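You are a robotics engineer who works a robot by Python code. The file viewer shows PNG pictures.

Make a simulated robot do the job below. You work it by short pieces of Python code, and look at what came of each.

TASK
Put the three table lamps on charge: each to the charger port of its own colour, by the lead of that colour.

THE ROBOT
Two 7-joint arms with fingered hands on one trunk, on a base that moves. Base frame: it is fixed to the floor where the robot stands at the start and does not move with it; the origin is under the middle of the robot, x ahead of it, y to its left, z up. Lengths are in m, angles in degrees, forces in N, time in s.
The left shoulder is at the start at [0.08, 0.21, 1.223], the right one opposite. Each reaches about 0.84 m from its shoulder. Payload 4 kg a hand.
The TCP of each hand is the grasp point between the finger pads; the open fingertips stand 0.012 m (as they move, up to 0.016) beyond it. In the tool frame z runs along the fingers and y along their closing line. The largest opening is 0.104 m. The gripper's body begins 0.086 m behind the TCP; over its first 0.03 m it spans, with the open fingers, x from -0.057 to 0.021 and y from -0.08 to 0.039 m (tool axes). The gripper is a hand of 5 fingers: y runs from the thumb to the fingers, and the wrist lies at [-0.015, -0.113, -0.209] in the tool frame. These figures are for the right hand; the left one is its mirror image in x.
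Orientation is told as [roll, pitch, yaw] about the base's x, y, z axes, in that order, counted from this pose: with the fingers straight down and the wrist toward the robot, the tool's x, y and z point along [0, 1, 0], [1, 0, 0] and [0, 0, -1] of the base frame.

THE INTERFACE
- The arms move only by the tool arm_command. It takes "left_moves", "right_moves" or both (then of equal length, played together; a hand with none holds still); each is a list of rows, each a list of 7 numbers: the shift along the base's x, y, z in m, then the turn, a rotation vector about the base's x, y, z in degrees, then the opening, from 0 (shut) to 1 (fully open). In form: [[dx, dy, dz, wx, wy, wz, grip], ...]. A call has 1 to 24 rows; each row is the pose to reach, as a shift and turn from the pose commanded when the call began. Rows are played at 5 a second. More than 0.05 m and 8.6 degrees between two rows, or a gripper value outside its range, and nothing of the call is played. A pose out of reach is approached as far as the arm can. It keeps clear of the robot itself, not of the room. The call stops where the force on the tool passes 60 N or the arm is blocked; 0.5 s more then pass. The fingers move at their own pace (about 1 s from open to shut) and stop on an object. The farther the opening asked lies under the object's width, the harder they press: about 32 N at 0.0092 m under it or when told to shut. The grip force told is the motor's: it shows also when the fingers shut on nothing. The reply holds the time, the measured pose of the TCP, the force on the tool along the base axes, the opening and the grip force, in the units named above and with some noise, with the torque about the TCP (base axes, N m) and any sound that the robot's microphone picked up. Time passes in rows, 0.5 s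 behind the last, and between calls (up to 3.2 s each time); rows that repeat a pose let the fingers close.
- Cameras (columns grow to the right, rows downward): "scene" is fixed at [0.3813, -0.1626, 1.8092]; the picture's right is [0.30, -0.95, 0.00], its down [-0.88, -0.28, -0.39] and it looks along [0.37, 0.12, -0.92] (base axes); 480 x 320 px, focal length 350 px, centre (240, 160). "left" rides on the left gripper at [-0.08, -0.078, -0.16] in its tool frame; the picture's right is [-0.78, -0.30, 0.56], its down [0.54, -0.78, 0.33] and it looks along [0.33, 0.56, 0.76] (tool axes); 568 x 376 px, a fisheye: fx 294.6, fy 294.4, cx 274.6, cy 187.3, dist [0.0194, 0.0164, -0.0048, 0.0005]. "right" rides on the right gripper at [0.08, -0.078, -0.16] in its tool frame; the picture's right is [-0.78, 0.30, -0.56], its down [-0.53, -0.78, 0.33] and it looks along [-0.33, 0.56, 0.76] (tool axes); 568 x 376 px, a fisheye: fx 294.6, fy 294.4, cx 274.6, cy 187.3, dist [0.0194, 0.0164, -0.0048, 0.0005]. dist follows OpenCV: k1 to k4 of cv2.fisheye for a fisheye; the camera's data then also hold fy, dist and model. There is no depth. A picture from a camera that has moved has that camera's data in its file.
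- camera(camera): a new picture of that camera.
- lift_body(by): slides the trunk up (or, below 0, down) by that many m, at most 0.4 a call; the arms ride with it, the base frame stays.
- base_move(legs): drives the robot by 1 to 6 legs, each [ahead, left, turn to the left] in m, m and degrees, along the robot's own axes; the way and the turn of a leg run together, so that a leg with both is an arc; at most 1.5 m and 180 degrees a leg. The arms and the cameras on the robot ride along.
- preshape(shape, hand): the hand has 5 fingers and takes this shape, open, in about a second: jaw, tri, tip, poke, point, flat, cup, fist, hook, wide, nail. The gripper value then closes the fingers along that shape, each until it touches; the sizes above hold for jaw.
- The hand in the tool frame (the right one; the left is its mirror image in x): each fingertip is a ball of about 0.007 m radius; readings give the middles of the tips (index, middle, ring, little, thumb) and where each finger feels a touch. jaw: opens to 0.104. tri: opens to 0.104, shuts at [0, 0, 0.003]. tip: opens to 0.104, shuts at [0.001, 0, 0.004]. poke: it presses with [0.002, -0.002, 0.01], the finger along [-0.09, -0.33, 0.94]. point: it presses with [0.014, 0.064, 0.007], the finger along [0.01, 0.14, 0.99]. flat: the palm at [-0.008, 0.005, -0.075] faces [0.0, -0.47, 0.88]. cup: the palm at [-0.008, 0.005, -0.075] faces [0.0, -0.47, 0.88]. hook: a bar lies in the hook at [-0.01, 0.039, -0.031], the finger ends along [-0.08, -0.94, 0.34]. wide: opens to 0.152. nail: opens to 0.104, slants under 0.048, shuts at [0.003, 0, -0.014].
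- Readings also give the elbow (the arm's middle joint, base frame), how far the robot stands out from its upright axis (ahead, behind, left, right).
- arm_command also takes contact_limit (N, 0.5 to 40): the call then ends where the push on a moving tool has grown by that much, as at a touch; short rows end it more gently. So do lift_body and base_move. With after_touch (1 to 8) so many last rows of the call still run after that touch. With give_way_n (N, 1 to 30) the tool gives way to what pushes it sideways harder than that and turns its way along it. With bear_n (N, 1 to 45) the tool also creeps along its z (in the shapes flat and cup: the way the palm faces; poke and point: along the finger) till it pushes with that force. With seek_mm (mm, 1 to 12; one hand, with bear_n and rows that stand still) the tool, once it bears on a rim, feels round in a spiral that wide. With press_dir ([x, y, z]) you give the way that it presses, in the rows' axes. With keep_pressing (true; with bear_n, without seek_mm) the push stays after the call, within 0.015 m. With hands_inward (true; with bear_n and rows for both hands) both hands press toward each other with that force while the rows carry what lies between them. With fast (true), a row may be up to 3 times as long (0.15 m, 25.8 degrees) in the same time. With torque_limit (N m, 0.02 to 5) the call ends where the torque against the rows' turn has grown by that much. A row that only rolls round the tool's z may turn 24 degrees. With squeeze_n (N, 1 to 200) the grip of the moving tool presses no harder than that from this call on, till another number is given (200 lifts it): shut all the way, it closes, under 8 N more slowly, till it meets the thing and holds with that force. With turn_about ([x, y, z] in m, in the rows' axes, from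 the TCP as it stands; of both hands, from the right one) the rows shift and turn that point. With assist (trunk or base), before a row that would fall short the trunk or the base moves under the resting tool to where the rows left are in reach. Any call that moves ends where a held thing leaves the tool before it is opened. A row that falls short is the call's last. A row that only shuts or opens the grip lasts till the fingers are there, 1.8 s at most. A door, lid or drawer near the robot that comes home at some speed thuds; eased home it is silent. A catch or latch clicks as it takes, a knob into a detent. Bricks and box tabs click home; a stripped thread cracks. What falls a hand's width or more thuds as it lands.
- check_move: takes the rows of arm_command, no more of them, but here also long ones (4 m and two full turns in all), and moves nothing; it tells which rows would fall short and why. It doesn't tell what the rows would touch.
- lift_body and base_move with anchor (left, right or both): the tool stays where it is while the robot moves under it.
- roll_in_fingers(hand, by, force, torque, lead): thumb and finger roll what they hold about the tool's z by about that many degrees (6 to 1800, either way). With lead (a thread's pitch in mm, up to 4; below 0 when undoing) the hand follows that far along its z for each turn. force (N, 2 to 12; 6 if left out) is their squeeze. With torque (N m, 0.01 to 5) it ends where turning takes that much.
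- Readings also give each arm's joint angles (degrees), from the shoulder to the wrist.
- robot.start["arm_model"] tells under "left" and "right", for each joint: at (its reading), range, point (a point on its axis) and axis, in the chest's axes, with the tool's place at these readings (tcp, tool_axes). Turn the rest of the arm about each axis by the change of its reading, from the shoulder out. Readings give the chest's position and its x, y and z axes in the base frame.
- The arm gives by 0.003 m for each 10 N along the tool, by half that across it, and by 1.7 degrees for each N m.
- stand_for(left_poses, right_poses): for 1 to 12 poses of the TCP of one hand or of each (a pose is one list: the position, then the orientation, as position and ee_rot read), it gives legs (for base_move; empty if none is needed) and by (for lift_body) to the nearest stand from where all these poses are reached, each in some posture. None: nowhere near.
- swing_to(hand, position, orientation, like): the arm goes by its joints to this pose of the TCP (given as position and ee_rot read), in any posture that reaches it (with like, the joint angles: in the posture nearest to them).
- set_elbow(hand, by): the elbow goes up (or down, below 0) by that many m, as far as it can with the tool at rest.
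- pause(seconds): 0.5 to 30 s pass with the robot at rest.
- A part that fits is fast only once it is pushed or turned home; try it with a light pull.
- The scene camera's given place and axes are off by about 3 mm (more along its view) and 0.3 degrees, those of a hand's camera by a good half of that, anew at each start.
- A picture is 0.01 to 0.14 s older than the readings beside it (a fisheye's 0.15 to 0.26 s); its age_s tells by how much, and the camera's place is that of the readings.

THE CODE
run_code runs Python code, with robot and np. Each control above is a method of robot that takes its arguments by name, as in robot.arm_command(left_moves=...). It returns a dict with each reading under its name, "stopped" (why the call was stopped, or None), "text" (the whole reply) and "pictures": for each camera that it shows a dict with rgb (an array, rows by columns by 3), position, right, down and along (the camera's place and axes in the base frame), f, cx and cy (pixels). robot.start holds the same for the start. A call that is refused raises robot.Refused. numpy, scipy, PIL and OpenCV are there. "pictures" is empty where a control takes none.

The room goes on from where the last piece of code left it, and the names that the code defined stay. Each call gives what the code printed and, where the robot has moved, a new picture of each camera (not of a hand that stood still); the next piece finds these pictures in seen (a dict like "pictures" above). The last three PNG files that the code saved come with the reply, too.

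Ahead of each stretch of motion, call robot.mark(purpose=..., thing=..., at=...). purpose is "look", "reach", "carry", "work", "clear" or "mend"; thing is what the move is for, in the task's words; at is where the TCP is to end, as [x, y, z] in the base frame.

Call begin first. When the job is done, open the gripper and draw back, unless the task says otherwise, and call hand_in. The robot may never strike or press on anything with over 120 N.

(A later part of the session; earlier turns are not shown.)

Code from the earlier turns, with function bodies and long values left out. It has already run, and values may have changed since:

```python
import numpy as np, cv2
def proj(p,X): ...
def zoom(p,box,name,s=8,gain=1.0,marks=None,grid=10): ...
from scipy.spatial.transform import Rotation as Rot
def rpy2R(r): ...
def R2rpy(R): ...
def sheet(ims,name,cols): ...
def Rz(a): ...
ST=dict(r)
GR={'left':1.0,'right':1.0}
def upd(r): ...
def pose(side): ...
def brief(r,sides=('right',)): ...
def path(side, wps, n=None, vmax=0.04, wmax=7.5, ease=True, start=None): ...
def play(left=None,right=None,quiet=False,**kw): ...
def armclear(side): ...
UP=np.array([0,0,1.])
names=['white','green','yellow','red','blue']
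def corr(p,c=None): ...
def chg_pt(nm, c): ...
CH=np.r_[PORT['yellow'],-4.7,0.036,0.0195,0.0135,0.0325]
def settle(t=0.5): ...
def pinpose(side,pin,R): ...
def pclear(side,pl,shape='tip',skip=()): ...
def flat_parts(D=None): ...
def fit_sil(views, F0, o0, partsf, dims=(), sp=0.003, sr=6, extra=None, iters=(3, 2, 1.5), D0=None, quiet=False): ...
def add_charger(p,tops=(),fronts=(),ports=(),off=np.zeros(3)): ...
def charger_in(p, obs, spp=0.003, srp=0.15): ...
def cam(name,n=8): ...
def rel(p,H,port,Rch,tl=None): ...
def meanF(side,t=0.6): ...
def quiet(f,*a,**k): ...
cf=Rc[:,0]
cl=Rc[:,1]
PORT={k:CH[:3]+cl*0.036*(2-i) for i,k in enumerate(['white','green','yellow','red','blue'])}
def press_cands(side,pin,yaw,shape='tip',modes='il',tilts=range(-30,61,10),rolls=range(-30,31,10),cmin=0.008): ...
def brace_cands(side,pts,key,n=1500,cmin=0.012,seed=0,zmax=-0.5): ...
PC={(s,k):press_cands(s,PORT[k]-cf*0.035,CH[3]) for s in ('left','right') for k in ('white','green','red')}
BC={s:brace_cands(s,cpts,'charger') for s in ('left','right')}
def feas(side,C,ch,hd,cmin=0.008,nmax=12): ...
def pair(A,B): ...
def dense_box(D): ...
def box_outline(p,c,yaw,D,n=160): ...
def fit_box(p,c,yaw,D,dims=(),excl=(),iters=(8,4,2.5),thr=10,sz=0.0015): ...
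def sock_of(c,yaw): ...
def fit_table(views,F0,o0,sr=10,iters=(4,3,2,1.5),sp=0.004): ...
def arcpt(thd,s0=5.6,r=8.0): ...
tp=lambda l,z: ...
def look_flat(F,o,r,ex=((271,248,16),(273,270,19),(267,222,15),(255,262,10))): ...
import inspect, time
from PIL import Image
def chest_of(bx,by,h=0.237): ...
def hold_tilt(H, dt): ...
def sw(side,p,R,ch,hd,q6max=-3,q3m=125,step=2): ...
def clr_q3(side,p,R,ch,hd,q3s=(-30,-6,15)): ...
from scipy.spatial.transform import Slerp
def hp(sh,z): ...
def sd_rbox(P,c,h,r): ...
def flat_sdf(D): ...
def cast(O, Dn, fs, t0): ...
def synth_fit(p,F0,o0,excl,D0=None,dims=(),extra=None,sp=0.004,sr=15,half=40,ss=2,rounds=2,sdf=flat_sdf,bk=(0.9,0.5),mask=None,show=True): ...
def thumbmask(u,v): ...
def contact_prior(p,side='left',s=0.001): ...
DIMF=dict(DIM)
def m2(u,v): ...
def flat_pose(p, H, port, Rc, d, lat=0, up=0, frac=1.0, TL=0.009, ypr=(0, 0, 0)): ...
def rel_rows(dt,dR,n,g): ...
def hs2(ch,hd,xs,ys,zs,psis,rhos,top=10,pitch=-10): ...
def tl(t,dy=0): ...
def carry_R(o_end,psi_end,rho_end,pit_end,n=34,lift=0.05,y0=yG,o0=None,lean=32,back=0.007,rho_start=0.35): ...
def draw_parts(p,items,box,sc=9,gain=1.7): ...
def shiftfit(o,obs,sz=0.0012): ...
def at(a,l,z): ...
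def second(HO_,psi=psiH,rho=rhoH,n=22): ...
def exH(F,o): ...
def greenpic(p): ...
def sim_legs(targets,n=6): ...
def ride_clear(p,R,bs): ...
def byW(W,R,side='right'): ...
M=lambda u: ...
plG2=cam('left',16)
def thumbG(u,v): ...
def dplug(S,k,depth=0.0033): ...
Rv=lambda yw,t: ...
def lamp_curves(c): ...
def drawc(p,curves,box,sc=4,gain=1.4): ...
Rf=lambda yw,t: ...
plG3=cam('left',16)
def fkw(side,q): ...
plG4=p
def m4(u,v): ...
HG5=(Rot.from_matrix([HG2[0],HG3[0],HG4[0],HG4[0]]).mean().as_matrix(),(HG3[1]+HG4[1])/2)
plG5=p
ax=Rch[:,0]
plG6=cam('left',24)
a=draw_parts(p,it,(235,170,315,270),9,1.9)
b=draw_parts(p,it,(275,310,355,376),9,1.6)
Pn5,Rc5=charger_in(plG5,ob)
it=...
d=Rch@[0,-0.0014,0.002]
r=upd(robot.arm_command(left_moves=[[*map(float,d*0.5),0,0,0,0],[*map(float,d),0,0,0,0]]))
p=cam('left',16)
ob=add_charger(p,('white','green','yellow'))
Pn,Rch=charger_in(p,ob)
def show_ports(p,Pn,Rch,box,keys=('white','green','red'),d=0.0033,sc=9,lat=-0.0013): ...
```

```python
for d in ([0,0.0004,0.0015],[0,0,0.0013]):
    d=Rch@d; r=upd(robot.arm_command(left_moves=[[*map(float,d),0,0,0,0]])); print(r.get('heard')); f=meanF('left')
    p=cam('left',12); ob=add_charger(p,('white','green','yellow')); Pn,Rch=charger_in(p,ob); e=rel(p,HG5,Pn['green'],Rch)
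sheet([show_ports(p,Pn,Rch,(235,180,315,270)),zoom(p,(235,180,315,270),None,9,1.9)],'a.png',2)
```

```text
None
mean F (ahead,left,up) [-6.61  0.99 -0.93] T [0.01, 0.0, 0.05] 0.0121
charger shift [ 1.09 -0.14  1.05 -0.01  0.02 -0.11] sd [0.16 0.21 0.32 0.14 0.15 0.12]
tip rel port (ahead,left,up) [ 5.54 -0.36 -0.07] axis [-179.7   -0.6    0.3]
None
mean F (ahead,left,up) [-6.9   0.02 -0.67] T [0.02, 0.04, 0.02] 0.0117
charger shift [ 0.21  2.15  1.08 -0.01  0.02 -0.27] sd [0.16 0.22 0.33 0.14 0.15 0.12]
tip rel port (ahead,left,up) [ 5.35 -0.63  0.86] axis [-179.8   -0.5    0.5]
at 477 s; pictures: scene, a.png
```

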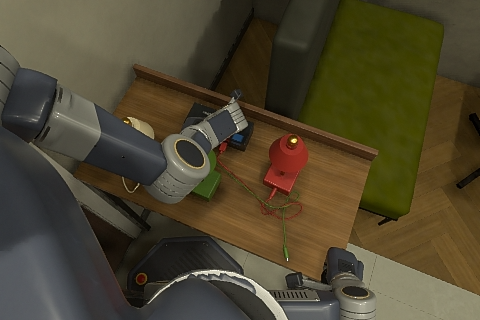

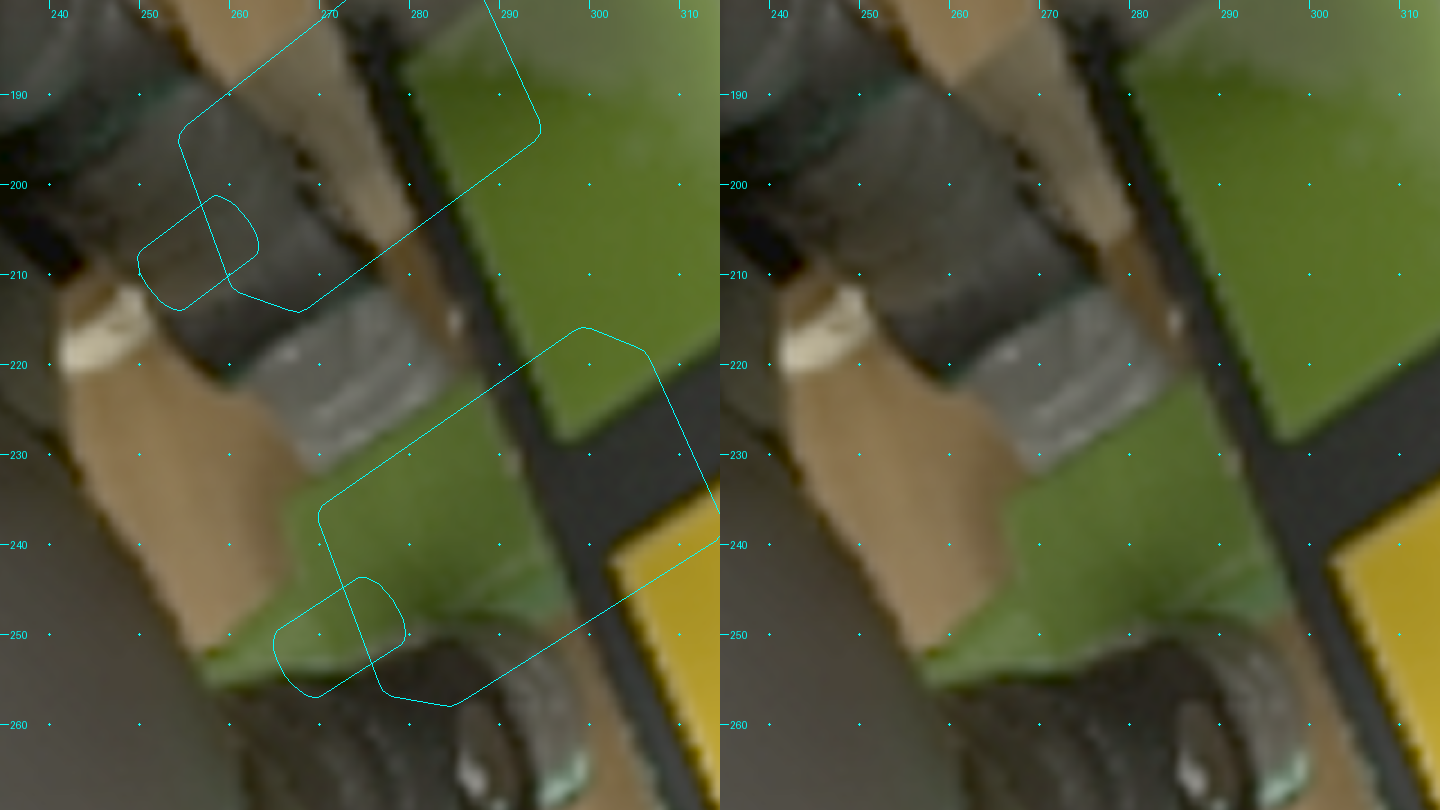

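```python
pics={k:v for k,v in list(globals().items()) if isinstance(v,dict) and 'rgb' in v and 'position' in v and 'along' in v}
sc_=[]
for k,v in pics.items():
    try:
        d=np.array(v['position'])-PORT['yellow']; D=np.linalg.norm(d); cs=-(d@cf)/D; u,w=proj(v,PORT['yellow'])[0]
        if cs>0.2 and 0<u<v['rgb'].shape[1] and 0<w<v['rgb'].shape[0] and (PORT['yellow']-v['position'])@v['along']>0: sc_.append((cs/D**2,k,round(D,3),round(cs,2),int(u),int(w)))
    except Exception as e: pass
sc_.sort(reverse=True); print(len(pics),sc_[:10])
ims=[]
for s in sc_[:4]:
    v=pics[s[1]]; X=PORT['yellow']
    gx,gz=np.meshgrid(np.arange(0.095,-0.095,-0.00015),np.arange(0.034,-0.024,-0.00015))
    Pw=X+gx[...,None]*cl+gz[...,None]*UP; uv=proj(corr(v) if 'name' in v else v,Pw.reshape(-1,3)).reshape(gx.shape+(2,)).astype('float32')
    im=cv2.remap(v['rgb'].astype('float32'),uv[...,0],uv[...,1],cv2.INTER_CUBIC); ims.append(Image.fromarray(np.clip(255*(np.clip(im,0,255)/255)**(1/2.2)*1.3,0,255).astype('uint8')))
sheet(ims,'a.png',1)
```

```text
104 [(np.float64(8.954191212020069), 'Rb_', np.float64(0.284), np.float64(0.72), 195, 33), (np.float64(8.743499063955412), 'Rg1', np.float64(0.278), np.float64(0.68), 236, 118), (np.float64(7.786572034496219), 'R6', np.float64(0.302), np.float64(0.71), 174, 56), (np.float64(7.7405472129333734), 'R8', np.float64(0.325), np.float64(0.82), 234, 8), (np.float64(7.338260180310773), 'R5', np.float64(0.302), np.float64(0.67), 171, 65), (np.float64(7.307257078682838), 'R7', np.float64(0.307), np.float64(0.69), 200, 56), (np.float64(6.960596667638901), 'R4', np.float64(0.307), np.float64(0.66), 170, 72), (np.float64(4.9981707255647105), 'R3', np.float64(0.361), np.float64(0.65), 188, 90), (np.float64(3.707086224619151), 'pA', np.float64(0.342), np.float64(0.43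), 211, 148), (np.float64(3.5356225372795116), 'L1', np.float64(0.475), np.float64(0.8), 360, 13)]
at 477 s; pictures: a.png
```

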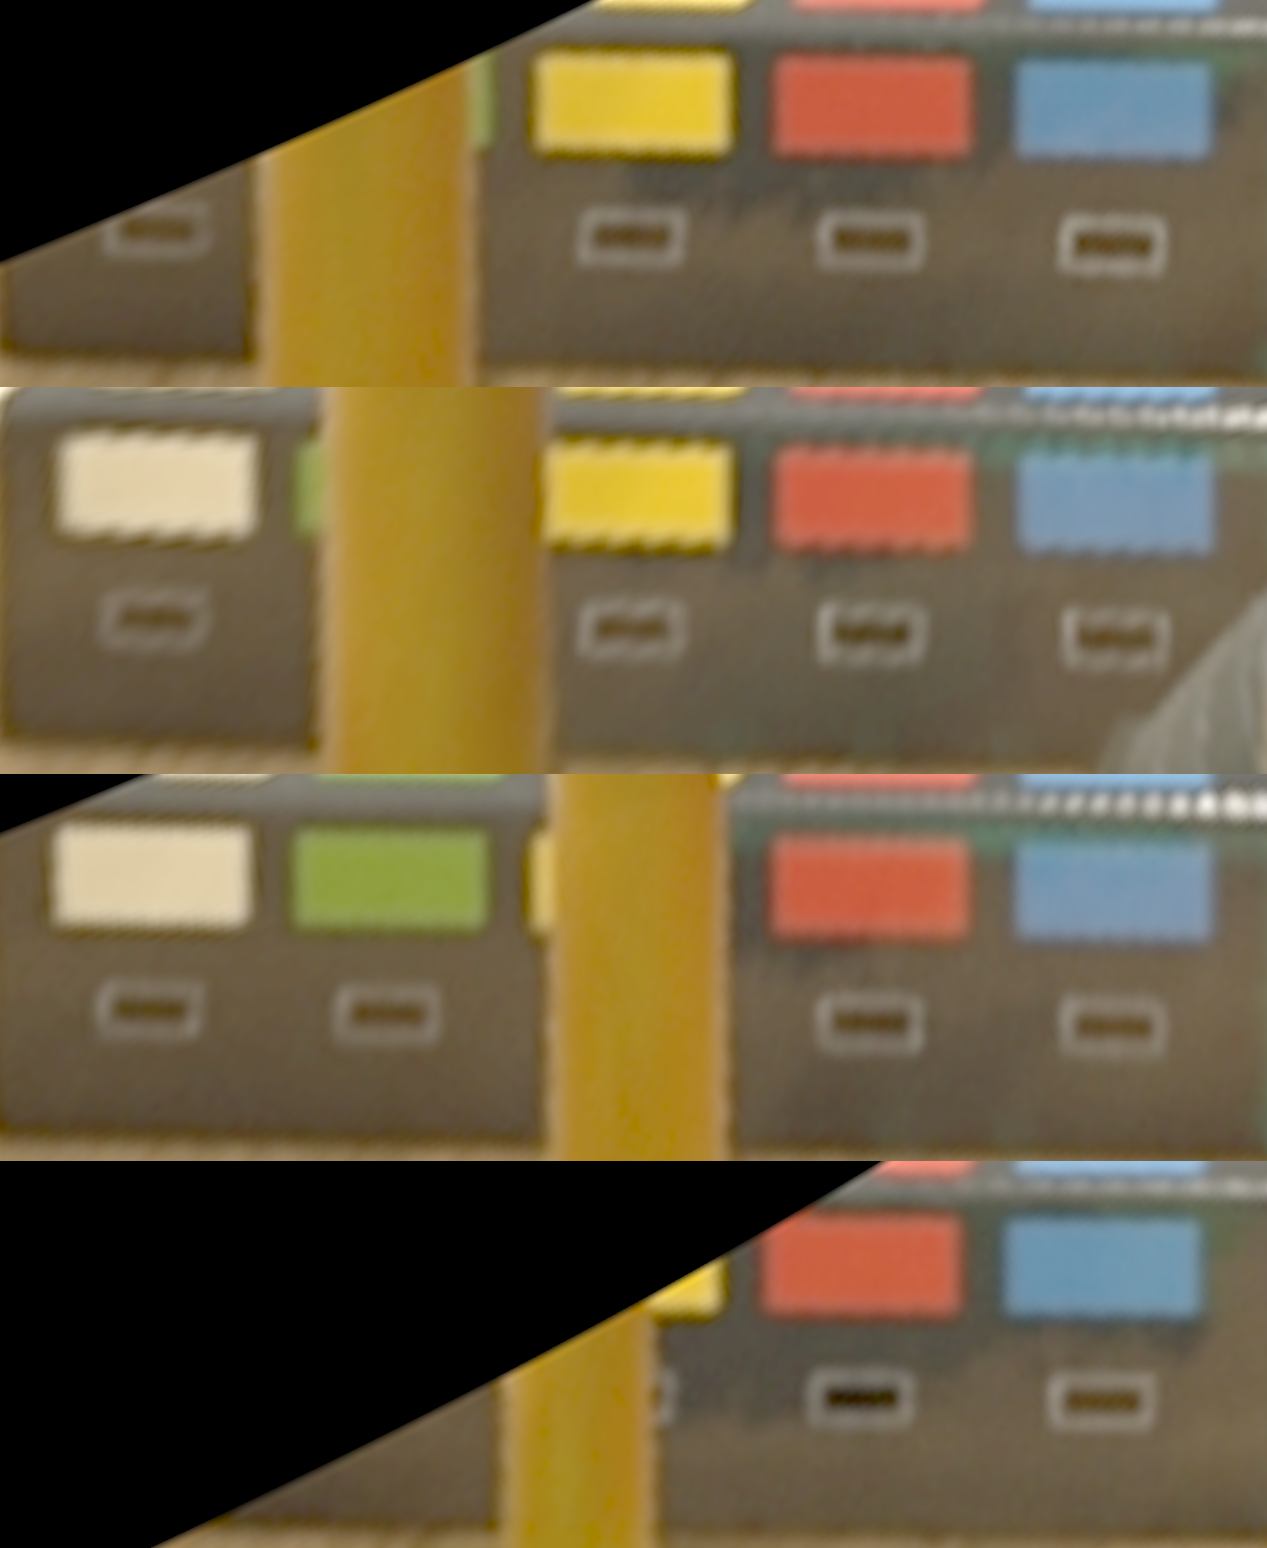

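```python
pt,Rt=pose('left'); tipw=Rt@HG5[1]+ax*0.004
rw=[]
for ro,yw in ((0,0),(1.5,0),(3,0),(1.5,1.5),(0,2),(-1.5,1.5),(-3,0),(-1.5,-1.5),(0,-2),(0,-1),(0,0),(0,0)):
    rw.append([0,0,0,*map(float,Rch@[ro,0,yw]),0])
r=upd(robot.arm_command(left_moves=rw,bear_n=8.5,press_dir=[*map(float,ax)],turn_about=[*map(float,tipw)],squeeze_n=16)); brief(r,('left',)); f=meanF('left')
p=cam('left',16); ob=add_charger(p,('white','green','yellow')); Pn,Rch=charger_in(p,ob); e=rel(p,HG5,Pn['green'],Rch)
sheet([show_ports(p,Pn,Rch,(235,180,315,270)),zoom(p,(235,180,315,270),None,9,1.9)],'a.png',2)
```

```text
stopped: None t 479.2
  left [0.798, 0.0963, 0.8478] [3.1, 1.2, 84.2] F [-7.1, -0.7, -0.3] T [0.01, -0.01, 0.01] w 0.0104 gf 16.4 
   q [-49.3, 46.3, 111.6, 45.2, -107.2, -61.2, 118.4] E [0.5559, 0.0125, 1.2589]
  # left_touch: [[-0.0007, 0.0081, 0.0043], -, -, -, [-0.0008, -0.0092, 0.0033]]
  # left joints allow a turn about the tool's z of: [50.0, -60.0]
mean F (ahead,left,up) [-6.17 -0.95 -0.58] T [0.01, 0.02, -0.01] 0.0104
charger shift [ 3.59  0.03  0.25  0.03 -0.01 -1.41] sd [0.15 0.21 0.31 0.13 0.14 0.1 ]
tip rel port (ahead,left,up) [10.45 -1.64  1.18] axis [-180.    -1.8    0.3]
at 480 s; pictures: scene, left, a.png
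```

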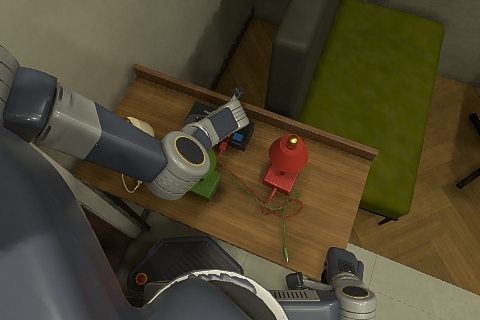

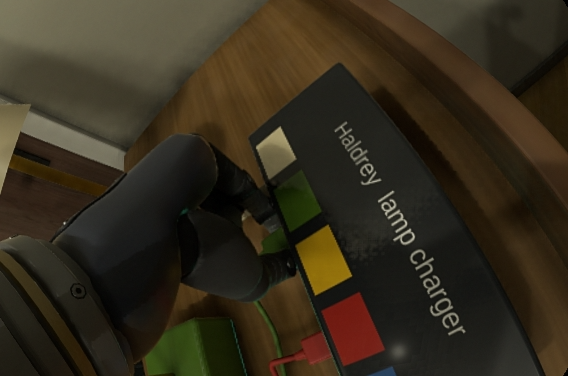

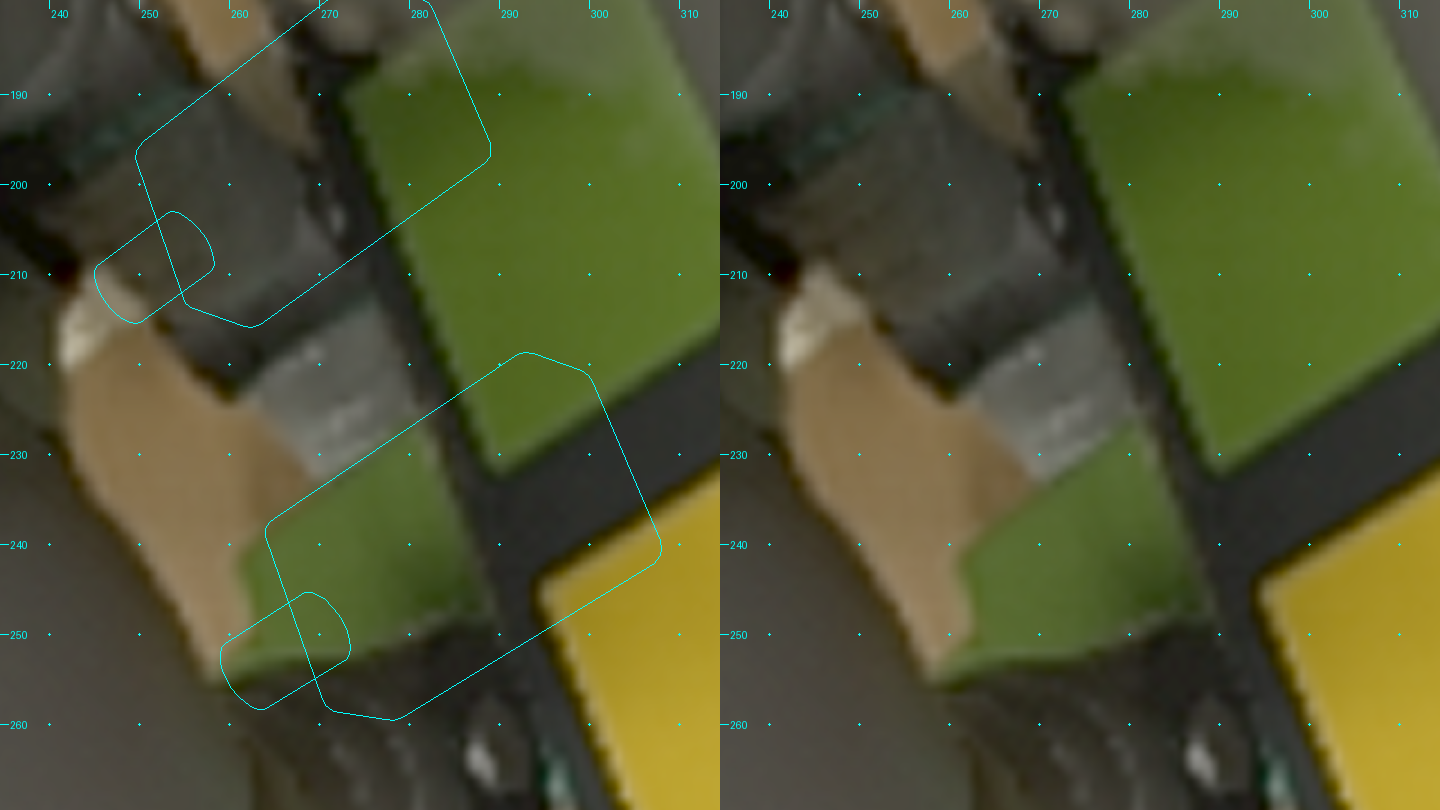

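```python
PnG,RchG=Pn,Rch; plG7=p
def shifted(p,keys,fronts=()):
    ob=add_charger(p,keys,fronts); Pq,Rq=quiet(charger_in,p,ob); return Pq,Rq
Vs=[]
for q,keys,fr in ((plG2,('white','green','yellow','red','blue'),('green','yellow','blue')),(plG3,('white','green','yellow','red'),()),(plG4,('white','green','yellow','red'),()),(plG5,('white','green','yellow'),())):
    Pq,Rq=shifted(q,keys,fr); Vs.append((q,Pq,Rq))
ims=[]
for k in ('red','white'):
    q0,P0_,R0_=Vs[1]; views=[]
    for j,(q,Pq,Rq) in enumerate(Vs):
        if k=='white' and j==3: continue
        dR=Rq@R0_.T; T=(dR,Pq[k]-dR@P0_[k]); ex=[]
        if j>0:
            for s in np.arange(-0.016,0.017,0.003):
                for t in (0.0,0.004,0.008,0.012): ex.append((*proj(corr(q),Pq[k]+Rq@[t-0.001,s+(-0.014 if k=='white' else 0.0),0.031])[0],6))
        views.append((q,('body',),ex,T))
    F,o,D,im=fit_sil(views,R0_,P0_[k]+R0_@[-0.0035,-0.001,0],flat_parts,D0=DIMF,sp=0.004,sr=6,iters=(3,2,1.5)); ims+=[i.resize((400,400)) for i in im]
    print(k,'front',((o-P0_[k])@R0_*1000).round(1),'rear',((o-F[:,0]*0.0268-P0_[k])@R0_*1000).round(1),Rot.from_matrix(R0_.T@F).as_euler('ZYX',degrees=True).round(1))
sheet(ims,'a.png',4); zoom(plG2,(260,30,380,125),None,10,2.0).save('b.png')
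```

```text
d [ 0.8 -0.4  1.3  3.5 -1.9  1.8] sd [0.2 0.4 0.8 2.3 2.4 1.2] {}
red front [-2.7 -1.4  1.3] rear [-29.5  -2.2   0.4] [ 1.7 -1.9  3.5]
d [-2.1  1.4 -1.2  2.6 -2.2  1.8] sd [0.4 1.  1.  3.3 2.9 2.4] {}
white front [-5.7  0.2 -1.2] rear [-32.4  -0.6  -2.2] [ 1.7 -2.3  2.5]
at 480 s; pictures: a.png, b.png
```

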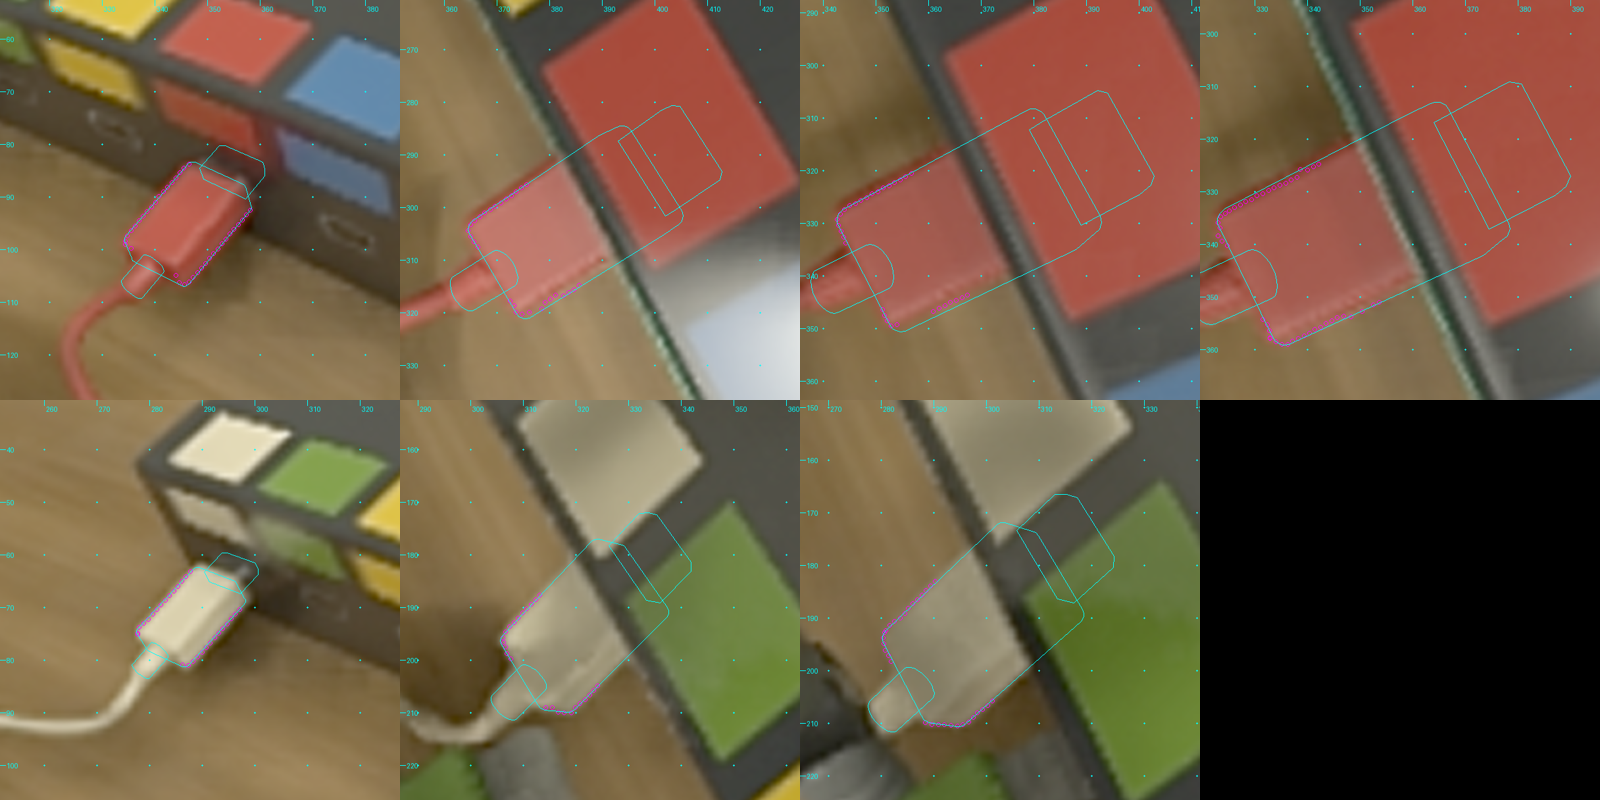

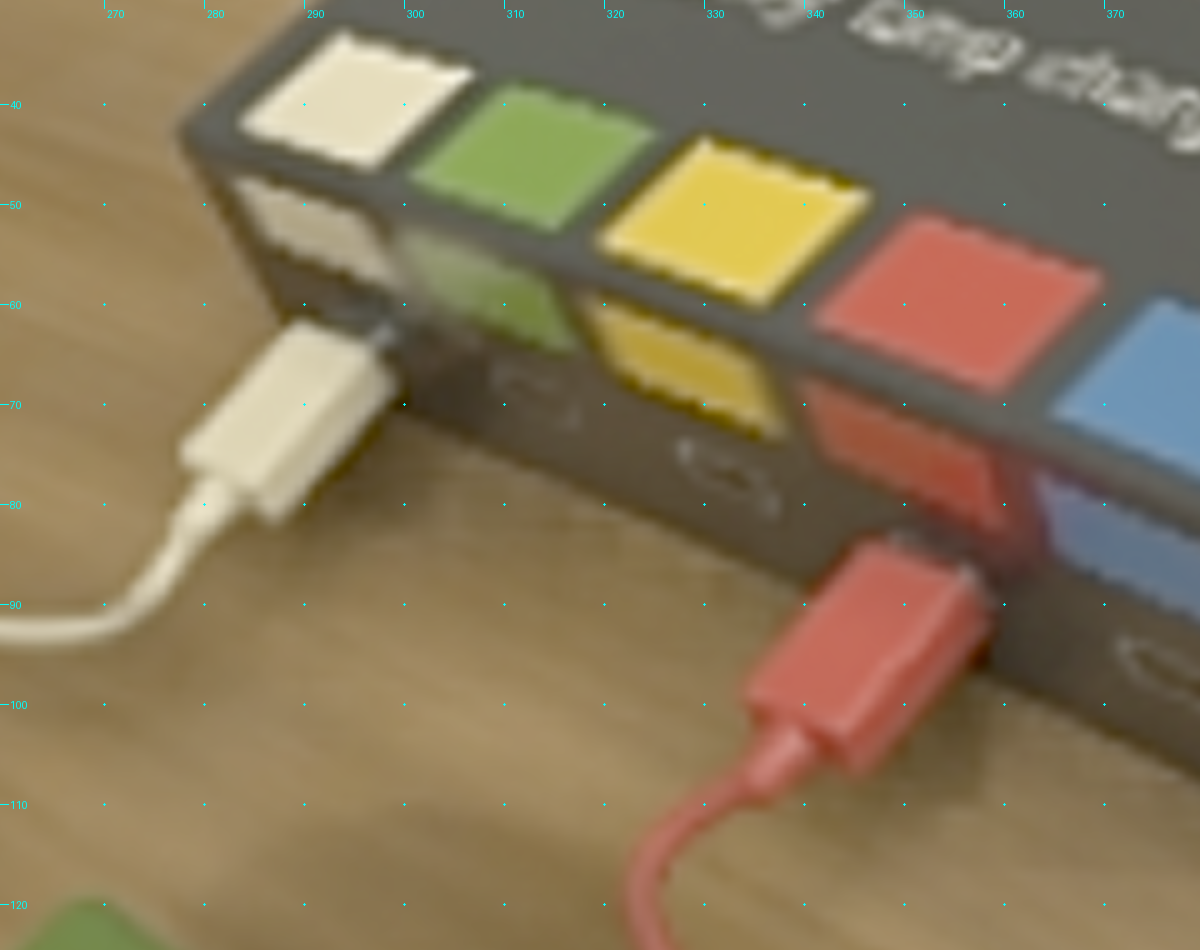

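```python
CH=CH.copy(); CH[:3]=PnG['yellow']; CH[2]=0.8448; CH[3]=float(np.degrees(np.arctan2(RchG[1,0],RchG[0,0]))); cf=Rz(CH[3])[:,0]; cl=Rz(CH[3])[:,1]
for k in names: PORT[k]=chg_pt('P'+k,CH)
print(CH,PORT)
SHOW={'white':0.005,'green':0.005,'red':0.003}
def boot_pin(k,show): return PORT[k]-cf*(show+0.0268+0.0055)-cl*0.001
def both_ends(side,k,**kw):
    a={c[4]:c for c in press_cands(side,boot_pin(k,SHOW[k]+0.004),CH[3],**kw)}; b={c[4]:c for c in press_cands(side,boot_pin(k,-0.002),CH[3],**kw)}
    return [(min(a[m][0],b[m][0]),)+a[m][1:] for m in a if m in b]
for k in ('white','green','red'):
    for s in ('right','left'):
        PC[s,k]=both_ends(s,k,tilts=range(-20,61,10),rolls=range(-30,41,10),cmin=0.006); print(s,k,sorted([(int(c[0]*1000),)+c[4] for c in PC[s,k]],reverse=True)[:12])
pts=np.array([PORT['yellow']+cf*a+cl*l+[0,0,0.0322] for a in (0.035,0.05,0.065) for l in (-0.03,0,0.03,0.06,0.08)])
BC['left']=brace_cands('left',pts,'charger',n=1500,zmax=-0.5); print(len(BC['left']))
```

```text
[ 0.8167  0.0592  0.8448 -5.3146  0.036   0.02    0.015   0.0322] {'white': array([0.8233, 0.1308, 0.8448]), 'green': array([0.82  , 0.095 , 0.8448]), 'yellow': array([0.8167, 0.0592, 0.8448]), 'red': array([0.8133, 0.0233, 0.8448]), 'blue': array([ 0.81  , -0.0125,  0.8448])}
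right white [(13, 'i', 0, 20), (13, 'i', 0, 10), (12, 'i', 10, 30), (12, 'i', 0, -20), (11, 'l', 20, 30), (11, 'i', 0, 30), (11, 'i', -10, -20), (10, 'i', 20, -30), (10, 'i', 10, -30), (10, 'i', 0, -10), (10, 'i', 0, -30), (10, 'i', -10, -30)]
left white [(15, 'i', 0, -10), (13, 'i', 0, -20), (12, 'i', 10, -20), (12, 'i', -10, -20), (11, 'l', 30, -30), (11, 'l', 20, -30), (11, 'i', 0, -30), (11, 'i', -10, -30), (10, 'i', 10, 30), (10, 'i', 0, 30), (10, 'i', 0, 20), (10, 'i', -20, -30)]
right green [(13, 'i', 0, 20), (13, 'i', 0, 10), (11, 'i', 10, 20), (11, 'i', 0, 30), (11, 'i', 0, 0), (11, 'i', 0, -20), (10, 'l', 30, 30), (10, 'l', 20, 20), (10, 'i', 10, -30), (10, 'i', 0, -30), (9, 'l', 20, 40), (9, 'i', -10, -10)]
left green [(13, 'i', 0, -20), (12, 'i', 10, -30), (11, 'i', 0, -30), (9, 'i', 10, 40), (9, 'i', 0, 10), (9, 'i', -10, 10), (8, 'l', 20, 20), (8, 'i', 10, 20), (8, 'i', -10, 0), (7, 'l', 30, -30), (7, 'i', 20, 30), (6, 'l', 10, -30)]
right red [(16, 'l', 20, 0), (14, 'l', 40, 10), (14, 'i', 0, 0), (14, 'i', 0, -10), (12, 'l', 40, 20), (11, 'l', 40, 30), (11, 'l', 30, 30), (10, 'i', 0, 30), (9, 'l', 30, 40), (9, 'i', 0, 40), (9, 'i', 0, 10), (9, 'i', 0, -30)]
left red [(14, 'i', 10, 0), (13, 'i', 0, -10), (8, 'i', -10, 0), (7, 'l', 10, -10), (7, 'i', 0, 0), (6, 'i', 0, -20), (6, 'i', 0, -30), (6, 'i', -10, -10)]
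399
at 480 s; pictures: none, as the robot has not moved
```

```python
RES=[]; t0=time.time()
BCs=BC['left'][::2]
for bx in (0.32,0.355):
  for by in (-0.02,0.03,0.075):
    for hd_ in (-10,0,10,20):
      for h in (0.18,0.237):
        c=chest_of(bx,by,h); A={k:feas('right',PC['right',k],c,hd_,nmax=4) for k in ('white','green','red')}
        if not all(A.values()): continue
        B=feas('left',BCs,c,hd_,nmax=40)
        if not B: continue
        best=None
        for b in B:
            pr3={k:pair(A[k],[b]) for k in A}; s=min(v[0] for v in pr3.values()); d=min(v[3] for v in pr3.values())
            sc=s+0.2*min(d,0.04)+0.2*min(b[0],0.03)
            if best is None or sc>best[0]: best=(sc,s,d,b,pr3)
        RES.append(((bx,by,hd_,h),best))
RES.sort(key=lambda r:-r[1][0]); print(time.time()-t0)
for st,(sc,s,d,b,pr3) in RES[:12]: print(st,int(s*1000),'hh',int(d*1000),'brace',int(b[0]*1000),((b[1][4]-PORT['yellow'])@Rz(CH[3])*1000).round(0)[:2],R2rpy(b[1][2]).round(0),{k:(v[1][1][4],int(v[1][2][0]*1000),v[1][2][1].round().astype(int).tolist()) for k,v in pr3.items()})
```

```text
16.66158127784729
(0.32, -0.02, 0, 0.18) 10 hh 48 brace 44 [50. 60.] [  7.  33. -61.] {'white': (('l', 20, 30), 26, [-25, 21, -7, 35, 105, -36, -139]), 'green': (('l', 30, 30), 42, [-35, 13, 12, 43, 107, -35, -152]), 'red': (('l', 20, 0), 26, [-26, 13, 1, 63, 32, -45, -83])}
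(0.32, -0.02, 10, 0.18) 10 hh 42 brace 39 [65. 80.] [ 20.  17. -35.] {'white': (('l', 20, 30), 26, [-13, 13, -9, 46, 102, -35, -135]), 'green': (('l', 30, 30), 42, [3, 5, -24, 52, 116, -31, -154]), 'red': (('l', 20, 0), 26, [-30, 5, 16, 71, 31, -46, -84])}
(0.32, 0.03, -10, 0.18) 10 hh 45 brace 39 [50.  0.] [  1.  26. -21.] {'white': (('l', 20, 30), 26, [-29, 26, -3, 28, 99, -43, -139]), 'green': (('l', 30, 30), 42, [-23, 17, -9, 38, 109, -39, -152]), 'red': (('l', 20, 0), 26, [-31, 17, 5, 58, 36, -49, -94])}
(0.32, 0.03, 0, 0.18) 10 hh 48 brace 44 [50. 60.] [  7.  33. -61.] {'white': (('l', 20, 30), 26, [-19, 16, -3, 41, 95, -43, -135]), 'green': (('l', 30, 30), 42, [-9, 9, -12, 48, 107, -39, -149]), 'red': (('l', 20, 0), 26, [-31, 9, 16, 67, 34, -50, -94])}
(0.32, 0.075, -10, 0.18) 10 hh 44 brace 38 [ 35. -30.] [ 11.  30. -36.] {'white': (('l', 20, 30), 25, [-24, 22, 2, 33, 90, -50, -137]), 'green': (('l', 30, 30), 42, [-18, 14, -4, 41, 100, -46, -148]), 'red': (('l', 40, 10), 46, [15, 4, -37, 62, 75, -33, -137])}
(0.32, 0.075, 0, 0.18) 10 hh 44 brace 37 [65. -0.] [ 2. 14. 25.] {'white': (('l', 20, 30), 25, [-16, 14, 4, 45, 88, -50, -133]), 'green': (('l', 30, 30), 42, [-5, 6, -6, 50, 98, -47, -147]), 'red': (('l', 20, 0), 26, [1, 7, -13, 69, 40, -53, -98])}
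(0.355, -0.02, -10, 0.18) 10 hh 48 brace 41 [50. 60.] [  7.  33. -61.] {'white': (('l', 20, 30), 26, [-37, 23, -6, 32, 107, -35, -140]), 'green': (('l', 30, 30), 42, [-32, 14, -12, 41, 120, -31, -156]), 'red': (('l', 20, 0), 26, [-36, 14, -1, 61, 32, -43, -82])}
(0.355, -0.02, 0, 0.18) 10 hh 48 brace 44 [50. 60.] [  7.  33. -61.] {'white': (('l', 20, 30), 26, [-28, 14, -5, 44, 103, -33, -136]), 'green': (('l', 30, 30), 42, [-21, 6, -12, 50, 118, -29, -155]), 'red': (('l', 20, 0), 26, [-40, 7, 14, 69, 30, -44, -81])}
(0.355, -0.02, 10, 0.18) 10 hh 40 brace 48 [ 35. -30.] [-13.  26. -17.] {'white': (('l', 20, 30), 26, [-21, 7, -2, 52, 100, -33, -134]), 'green': (('l', 30, 30), 42, [-41, -1, 18, 57, 117, -30, -155]), 'red': (('l', 30, 30), 20, [14, -7, -16, 62, 97, -46, -149])}
(0.355, 0.03, -10, 0.18) 10 hh 62 brace 30 [65. 30.] [ 10.  38. -44.] {'white': (('l', 20, 30), 26, [-31, 18, -2, 39, 96, -42, -135]), 'green': (('l', 30, 30), 42, [-23, 10, -10, 47, 108, -38, -150]), 'red': (('l', 20, 0), 26, [-39, 10, 12, 66, 34, -49, -92])}
(0.355, 0.03, 0, 0.18) 10 hh 57 brace 37 [65. -0.] [14. 15. 42.] {'white': (('l', 20, 30), 26, [-24, 10, 1, 49, 94, -41, -133]), 'green': (('l', 30, 30), 42, [-6, 2, -16, 54, 106, -38, -150]), 'red': (('l', 20, 0), 26, [25, 4, -48, 73, 37, -47, -86])}
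(0.355, 0.03, 10, 0.18) 10 hh 48 brace 44 [50. 60.] [  7.  33. -61.] {'white': (('l', 20, 30), 26, [-30, 2, 18, 57, 92, -42, -132]), 'green': (('l', 30, 30), 42, [-15, -5, 3, 61, 106, -39, -150]), 'red': (('l', 20, 0), 26, [-32, -5, 21, 80, 37, -47, -88])}
at 480 s; pictures: none, as the robot has not moved
```

```python
def scanP(sts):
  RES=[]
  for bx,by,hd_,h in sts:
        c=chest_of(bx,by,h); A={k:feas('right',PC['right',k],c,hd_,nmax=4) for k in ('white','green','red')}
        if not all(A.values()): print(bx,by,hd_,h,{k:len(v) for k,v in A.items()}); continue
        B=feas('left',BC['left'],c,hd_,nmax=60)
        if not B: print('no brace'); continue
        L=[]
        for b in B:
            pr3={k:pair(A[k],[b]) for k in A}; s=min(v[0] for v in pr3.values()); d=min(v[3] for v in pr3.values())
            L.append((s+0.2*min(d,0.04)+0.2*min(b[0],0.03),s,d,b,pr3))
        L.sort(key=lambda x:-x[0]); RES.append(((bx,by,hd_,h),L))
  for st,L in RES:
    sc,s,d,b,pr3=L[0]; print(st,int(s*1000),{k:(v[1][1][4],int(v[1][2][0]*1000),v[1][2][1].round().astype(int).tolist()) for k,v in pr3.items()})
    for sc,s,d,b,pr3 in L[:4]: print('     hh',int(d*1000),'brace',int(b[0]*1000),((b[1][4]-PORT['yellow'])@Rz(CH[3])*1000).round(0)[:2],R2rpy(b[1][2]).round(0),b[2][1].round())
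  return RES
RS=scanP([(0.356,0.0695,-24.5,h) for h in (0.12,0.15,0.18)]+[(0.356,0.0695,-10,0.19),(0.356,0.0695,-5,0.21)])
```

```text
(0.356, 0.0695, -24.5, 0.12) 10 {'white': (('l', 20, 30), 26, [-41, 21, 5, 47, 78, -51, -120]), 'green': (('l', 30, 30), 42, [-36, 13, 0, 55, 86, -46, -131]), 'red': (('l', 20, 0), 26, [-29, 18, -9, 68, 37, -60, -89])}
     hh 30 brace 13 [ 50. -30.] [-14.  25.  44.] [-16.  13.  13.  88. -11. -86.  78.]
     hh 25 brace 13 [ 50. -30.] [ 11.  22. -74.] [-13.  19.  10.  81.   2. -83. -52.]
     hh 44 brace 8 [65. -0.] [ 2. 14. 25.] [-17.  18.  13.  81. -23. -87.  52.]
     hh 24 brace 18 [35. 30.] [ 20.  15. -34.] [-32.   8.  28.  93. -18. -76. -14.]
(0.356, 0.0695, -24.5, 0.15) 10 {'white': (('l', 20, 30), 25, [-42, 24, 7, 38, 83, -50, -129]), 'green': (('l', 30, 30), 42, [-37, 16, 3, 46, 92, -46, -140]), 'red': (('l', 20, 0), 26, [-32, 18, -5, 62, 38, -56, -94])}
     hh 44 brace 17 [65. -0.] [ 2. 14. 25.] [-18.  17.  14.  77. -23. -81.  53.]
     hh 46 brace 15 [50.  0.] [10. 26. 49.] [ -7.  26.   5.  67. -15. -97.  70.]
     hh 57 brace 14 [65. -0.] [14. 15. 42.] [ -7.  29.  -5.  61. -22. -96.  71.]
     hh 47 brace 14 [ 35. -30.] [  8.  34. -66.] [ -6.  24.  -6.  69.  -1. -87. -34.]
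(0.356, 0.0695, -24.5, 0.18) 10 {'white': (('l', 20, 30), 25, [-37, 28, -6, 25, 98, -48, -140]), 'green': (('l', 30, 30), 42, [-38, 19, 4, 35, 97, -47, -150]), 'red': (('l', 20, 0), 26, [-34, 19, -2, 55, 40, -51, -99])}
     hh 57 brace 28 [65. -0.] [14. 15. 42.] [ -7.  28.  -4.  55. -22. -91.  73.]
     hh 47 brace 28 [ 35. -30.] [  8.  34. -66.] [ -7.  24.  -5.  64.  -2. -81. -34.]
     hh 44 brace 27 [ 35. -30.] [ 11.  30. -36.] [ -7.  23.  -5.  65.  -7. -80.  -5.]
     hh 46 brace 27 [50.  0.] [10. 26. 49.] [ -7.  25.   6.  62. -15. -92.  71.]
(0.356, 0.0695, -10, 0.19) 10 {'white': (('l', 20, 30), 25, [-30, 16, 7, 39, 90, -49, -137]), 'green': (('l', 30, 30), 42, [-24, 8, 2, 46, 101, -45, -150]), 'red': (('l', 40, 10), 46, [-50, -2, 27, 65, 77, -32, -141])}
     hh 47 brace 39 [ 35. -30.] [  8.  34. -66.] [-25.  36.   0.  44.  -4. -74. -35.]
     hh 51 brace 39 [65. -0.] [ 4. 17. 49.] [-21.  35.  -3.  45. -19. -81.  83.]
     hh 57 brace 37 [65. -0.] [14. 15. 42.] [-25.  42.   1.  32. -26. -82.  75.]
     hh 46 brace 36 [50.  0.] [10. 26. 49.] [-17.  38.  -6.  41.  -9. -85.  77.]
(0.356, 0.0695, -5, 0.21) 10 {'white': (('l', 20, 30), 26, [-20, 15, -2, 37, 98, -47, -143]), 'green': (('l', 30, 30), 42, [-7, 7, -14, 42, 109, -45, -157]), 'red': (('l', 40, 10), 46, [10, -4, -23, 62, 80, -34, -150])}
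     hh 47 brace 55 [ 35. -30.] [  8.  34. -66.] [-28.  43.  -5.  30.  -0. -66. -33.]
     hh 44 brace 52 [ 35. -30.] [ 11.  30. -36.] [-28.  40.  -6.  33.  -5. -66.  -3.]
     hh 69 brace 43 [65. 80.] [ -2.  26. -84.] [-11.  42.  -1.  31.  12. -71. -70.]
     hh 46 brace 43 [50.  0.] [10. 26. 49.] [-25.  45.   2.  26. -14. -77.  77.]
at 480 s; pictures: none, as the robot has not moved
```

```python
robot.mark(purpose='clear',thing='green lead, flat plug',at=[0.85,0.075,0.985])
d=Rch@[-0.002,0,-0.001]; d2=Rch@[-0.002,-0.001,-0.001]
r=upd(robot.arm_command(left_moves=[[*map(float,d),0,0,0,0],[*map(float,d2),0,0,0,0.19],[*map(float,d2),0,0,0,0.19]])); GR['left']=0.19; brief(r,('left',)); r2=settle(); print(r2.get('left_touch'))
p=cam('left',12); ob=add_charger(p,('white','green','yellow')); Pn,Rch=charger_in(p,ob)
sheet([show_ports(p,Pn,Rch,(235,180,315,270),d=0.005),zoom(p,(235,180,315,270),None,9,1.9)],'a.png',2)
```

```text
stopped: None t 480.9
  left [0.8013, 0.0958, 0.8468] [2.8, 1.2, 84.1] F [0.5, -0.1, -0.5] T [-0.01, 0.02, 0.02] w 0.0191 gf 0.0 
   q [-49.4, 46.2, 111.5, 45.1, -107.2, -61.0, 118.7] E [0.5558, 0.0115, 1.2561]
  # left joints allow a turn about the tool's z of: [50.0, -60.0]
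None
charger shift [-1.78  0.91  0.05  0.08 -0.    0.04] sd [0.16 0.22 0.33 0.14 0.15 0.11]
at 481 s; pictures: scene, left, a.png
```

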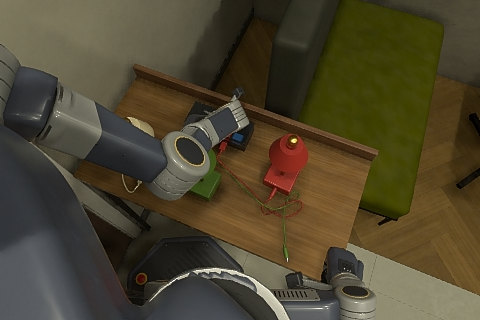

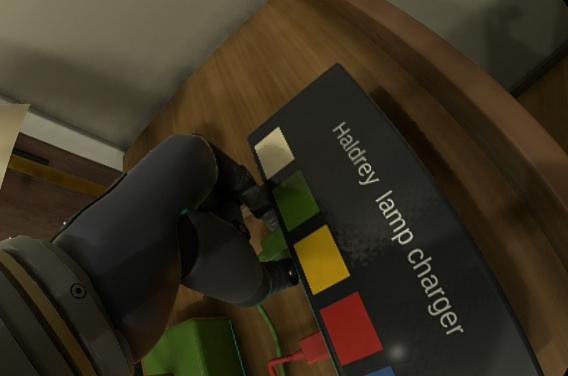

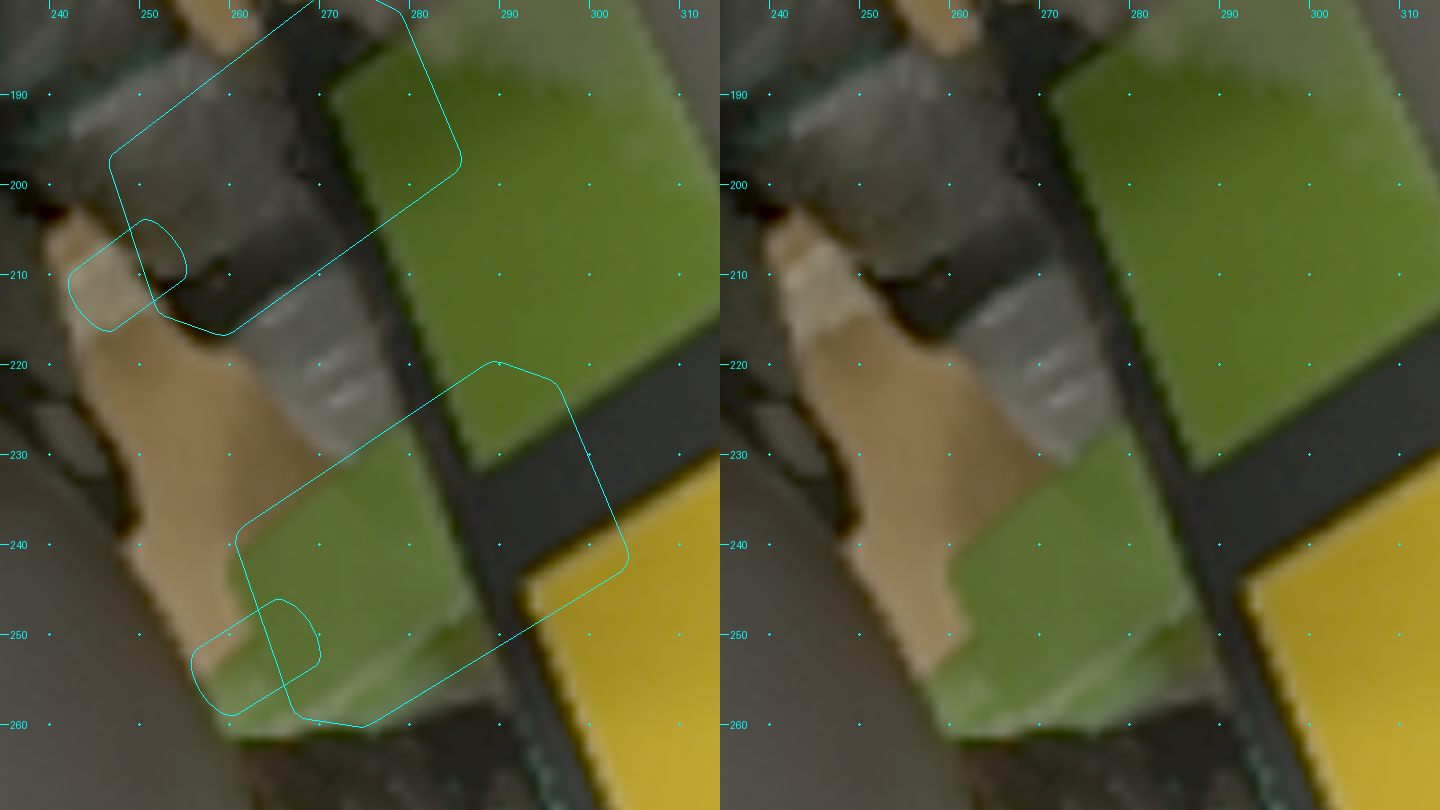

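```python
pc_,Rc_=pose('left'); Rbr=rpy2R([11,20,48]); ch=np.array(ST['chest position']); hd=ST['robot x, y, heading'][2]
sl=Slerp([0,1],Rot.from_matrix([Rc_,Rbr]))
cB=PORT['yellow']+cf*0.052+cl*0.005+[0,0,0.0322]; pbr=pinpose('left',cB+[0,0,0.007+0.007*abs(Rbr[2,1])],Rbr); print(pbr)
top_=pbr+[0,0,0.10]
pl=path('left',[(pc_+Rch@[-0.007,-0.001,0.028],Rc_,0.19),(pc_+Rch@[0.0,-0.005,0.075],sl(0.2).as_matrix(),0.1),(top_,Rbr,0)],vmax=0.03); pclear('left',pl)
print([clr_q3('left',a[0],a[1],ch,hd,(0,50,99)) for a in pl])
for h in (0.237,0.165): print(h,sw('left',top_+[0,0,h-0.237],Rbr,chest_of(ch[0],ch[1],h),hd)); 
print(sw('left',pbr,Rbr,chest_of(ch[0],ch[1],0.165),hd))
r=play(left=pl[:2],contact_limit=5,quiet=True); print(r['stopped'])
if not r['stopped']: r=play(left=pl[2:]); armclear('left')
```

```text
[0.8699 0.0601 0.8899]
left 9 13:charger 19:charger 30:charger 46:charger 64:charger 79:charger 90:charger 96:charger 99:charger
[[-4, -12, 18], [4, -1, 25], [20, 15, 43], [36, 31, 59], [53, 47, 81], [66, 58, 102], [70, 65, 120], [69, 70, 136], [69, 74, 147]]
0.237 -123:117/23 -115:103/31 -108:93/33 -100:88/28 -92:88/24 -84:94/20 -75:104/17 -64:83/15 -52:63/14 -37:53/13 -20:55/14 0:68/15 18:76/17 36:72/20 51:75/24 63:85/28 74:99/33 83:116/38 92:133/43 99:149/47 107:164/39 114:166/32 122:166/24
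0.165 -123:117/23 -115:103/31 -108:93/33 -100:88/28 -92:88/24 -84:71/20 -75:43/17 -64:15/15 -52:-6/14 -37:-14/13 -20:0/14 0:23/15 18:21/17 36:9/20 51:6/24 63:13/28 74:28/33 83:46/38 92:65/43 99:84/47 107:101/39 114:116/32 122:129/24
-124:125/22 -116:111/30 -108:101/36 -101:96/32 -93:84/28 -84:59/24 -75:32/22 -64:7/20 -52:-12/19 -37:-16/18 -19:0/19 0:23/20 18:16/22 36:3/25 51:-2/28 63:2/32 74:14/36 84:32/41 92:49/46 100:66/46 108:83/38 116:98/30 123:112/23
None
stopped: None t 485.3
  left [0.8696, 0.0586, 0.9911] [10.8, 19.8, 47.7] F [-0.6, 0.3, -0.4] T [0.01, -0.02, -0.01] w 0.0001 gf 15.8 
   q [-44.1, 69.6, 112.8, 69.6, -98.7, -56.0, 45.3] E [0.5987, -0.0433, 1.3627]
  # left joints allow a turn about the tool's z of: [170.0, -70.0]
left arm {}
left hand {}
at 486 s; pictures: scene, left
```

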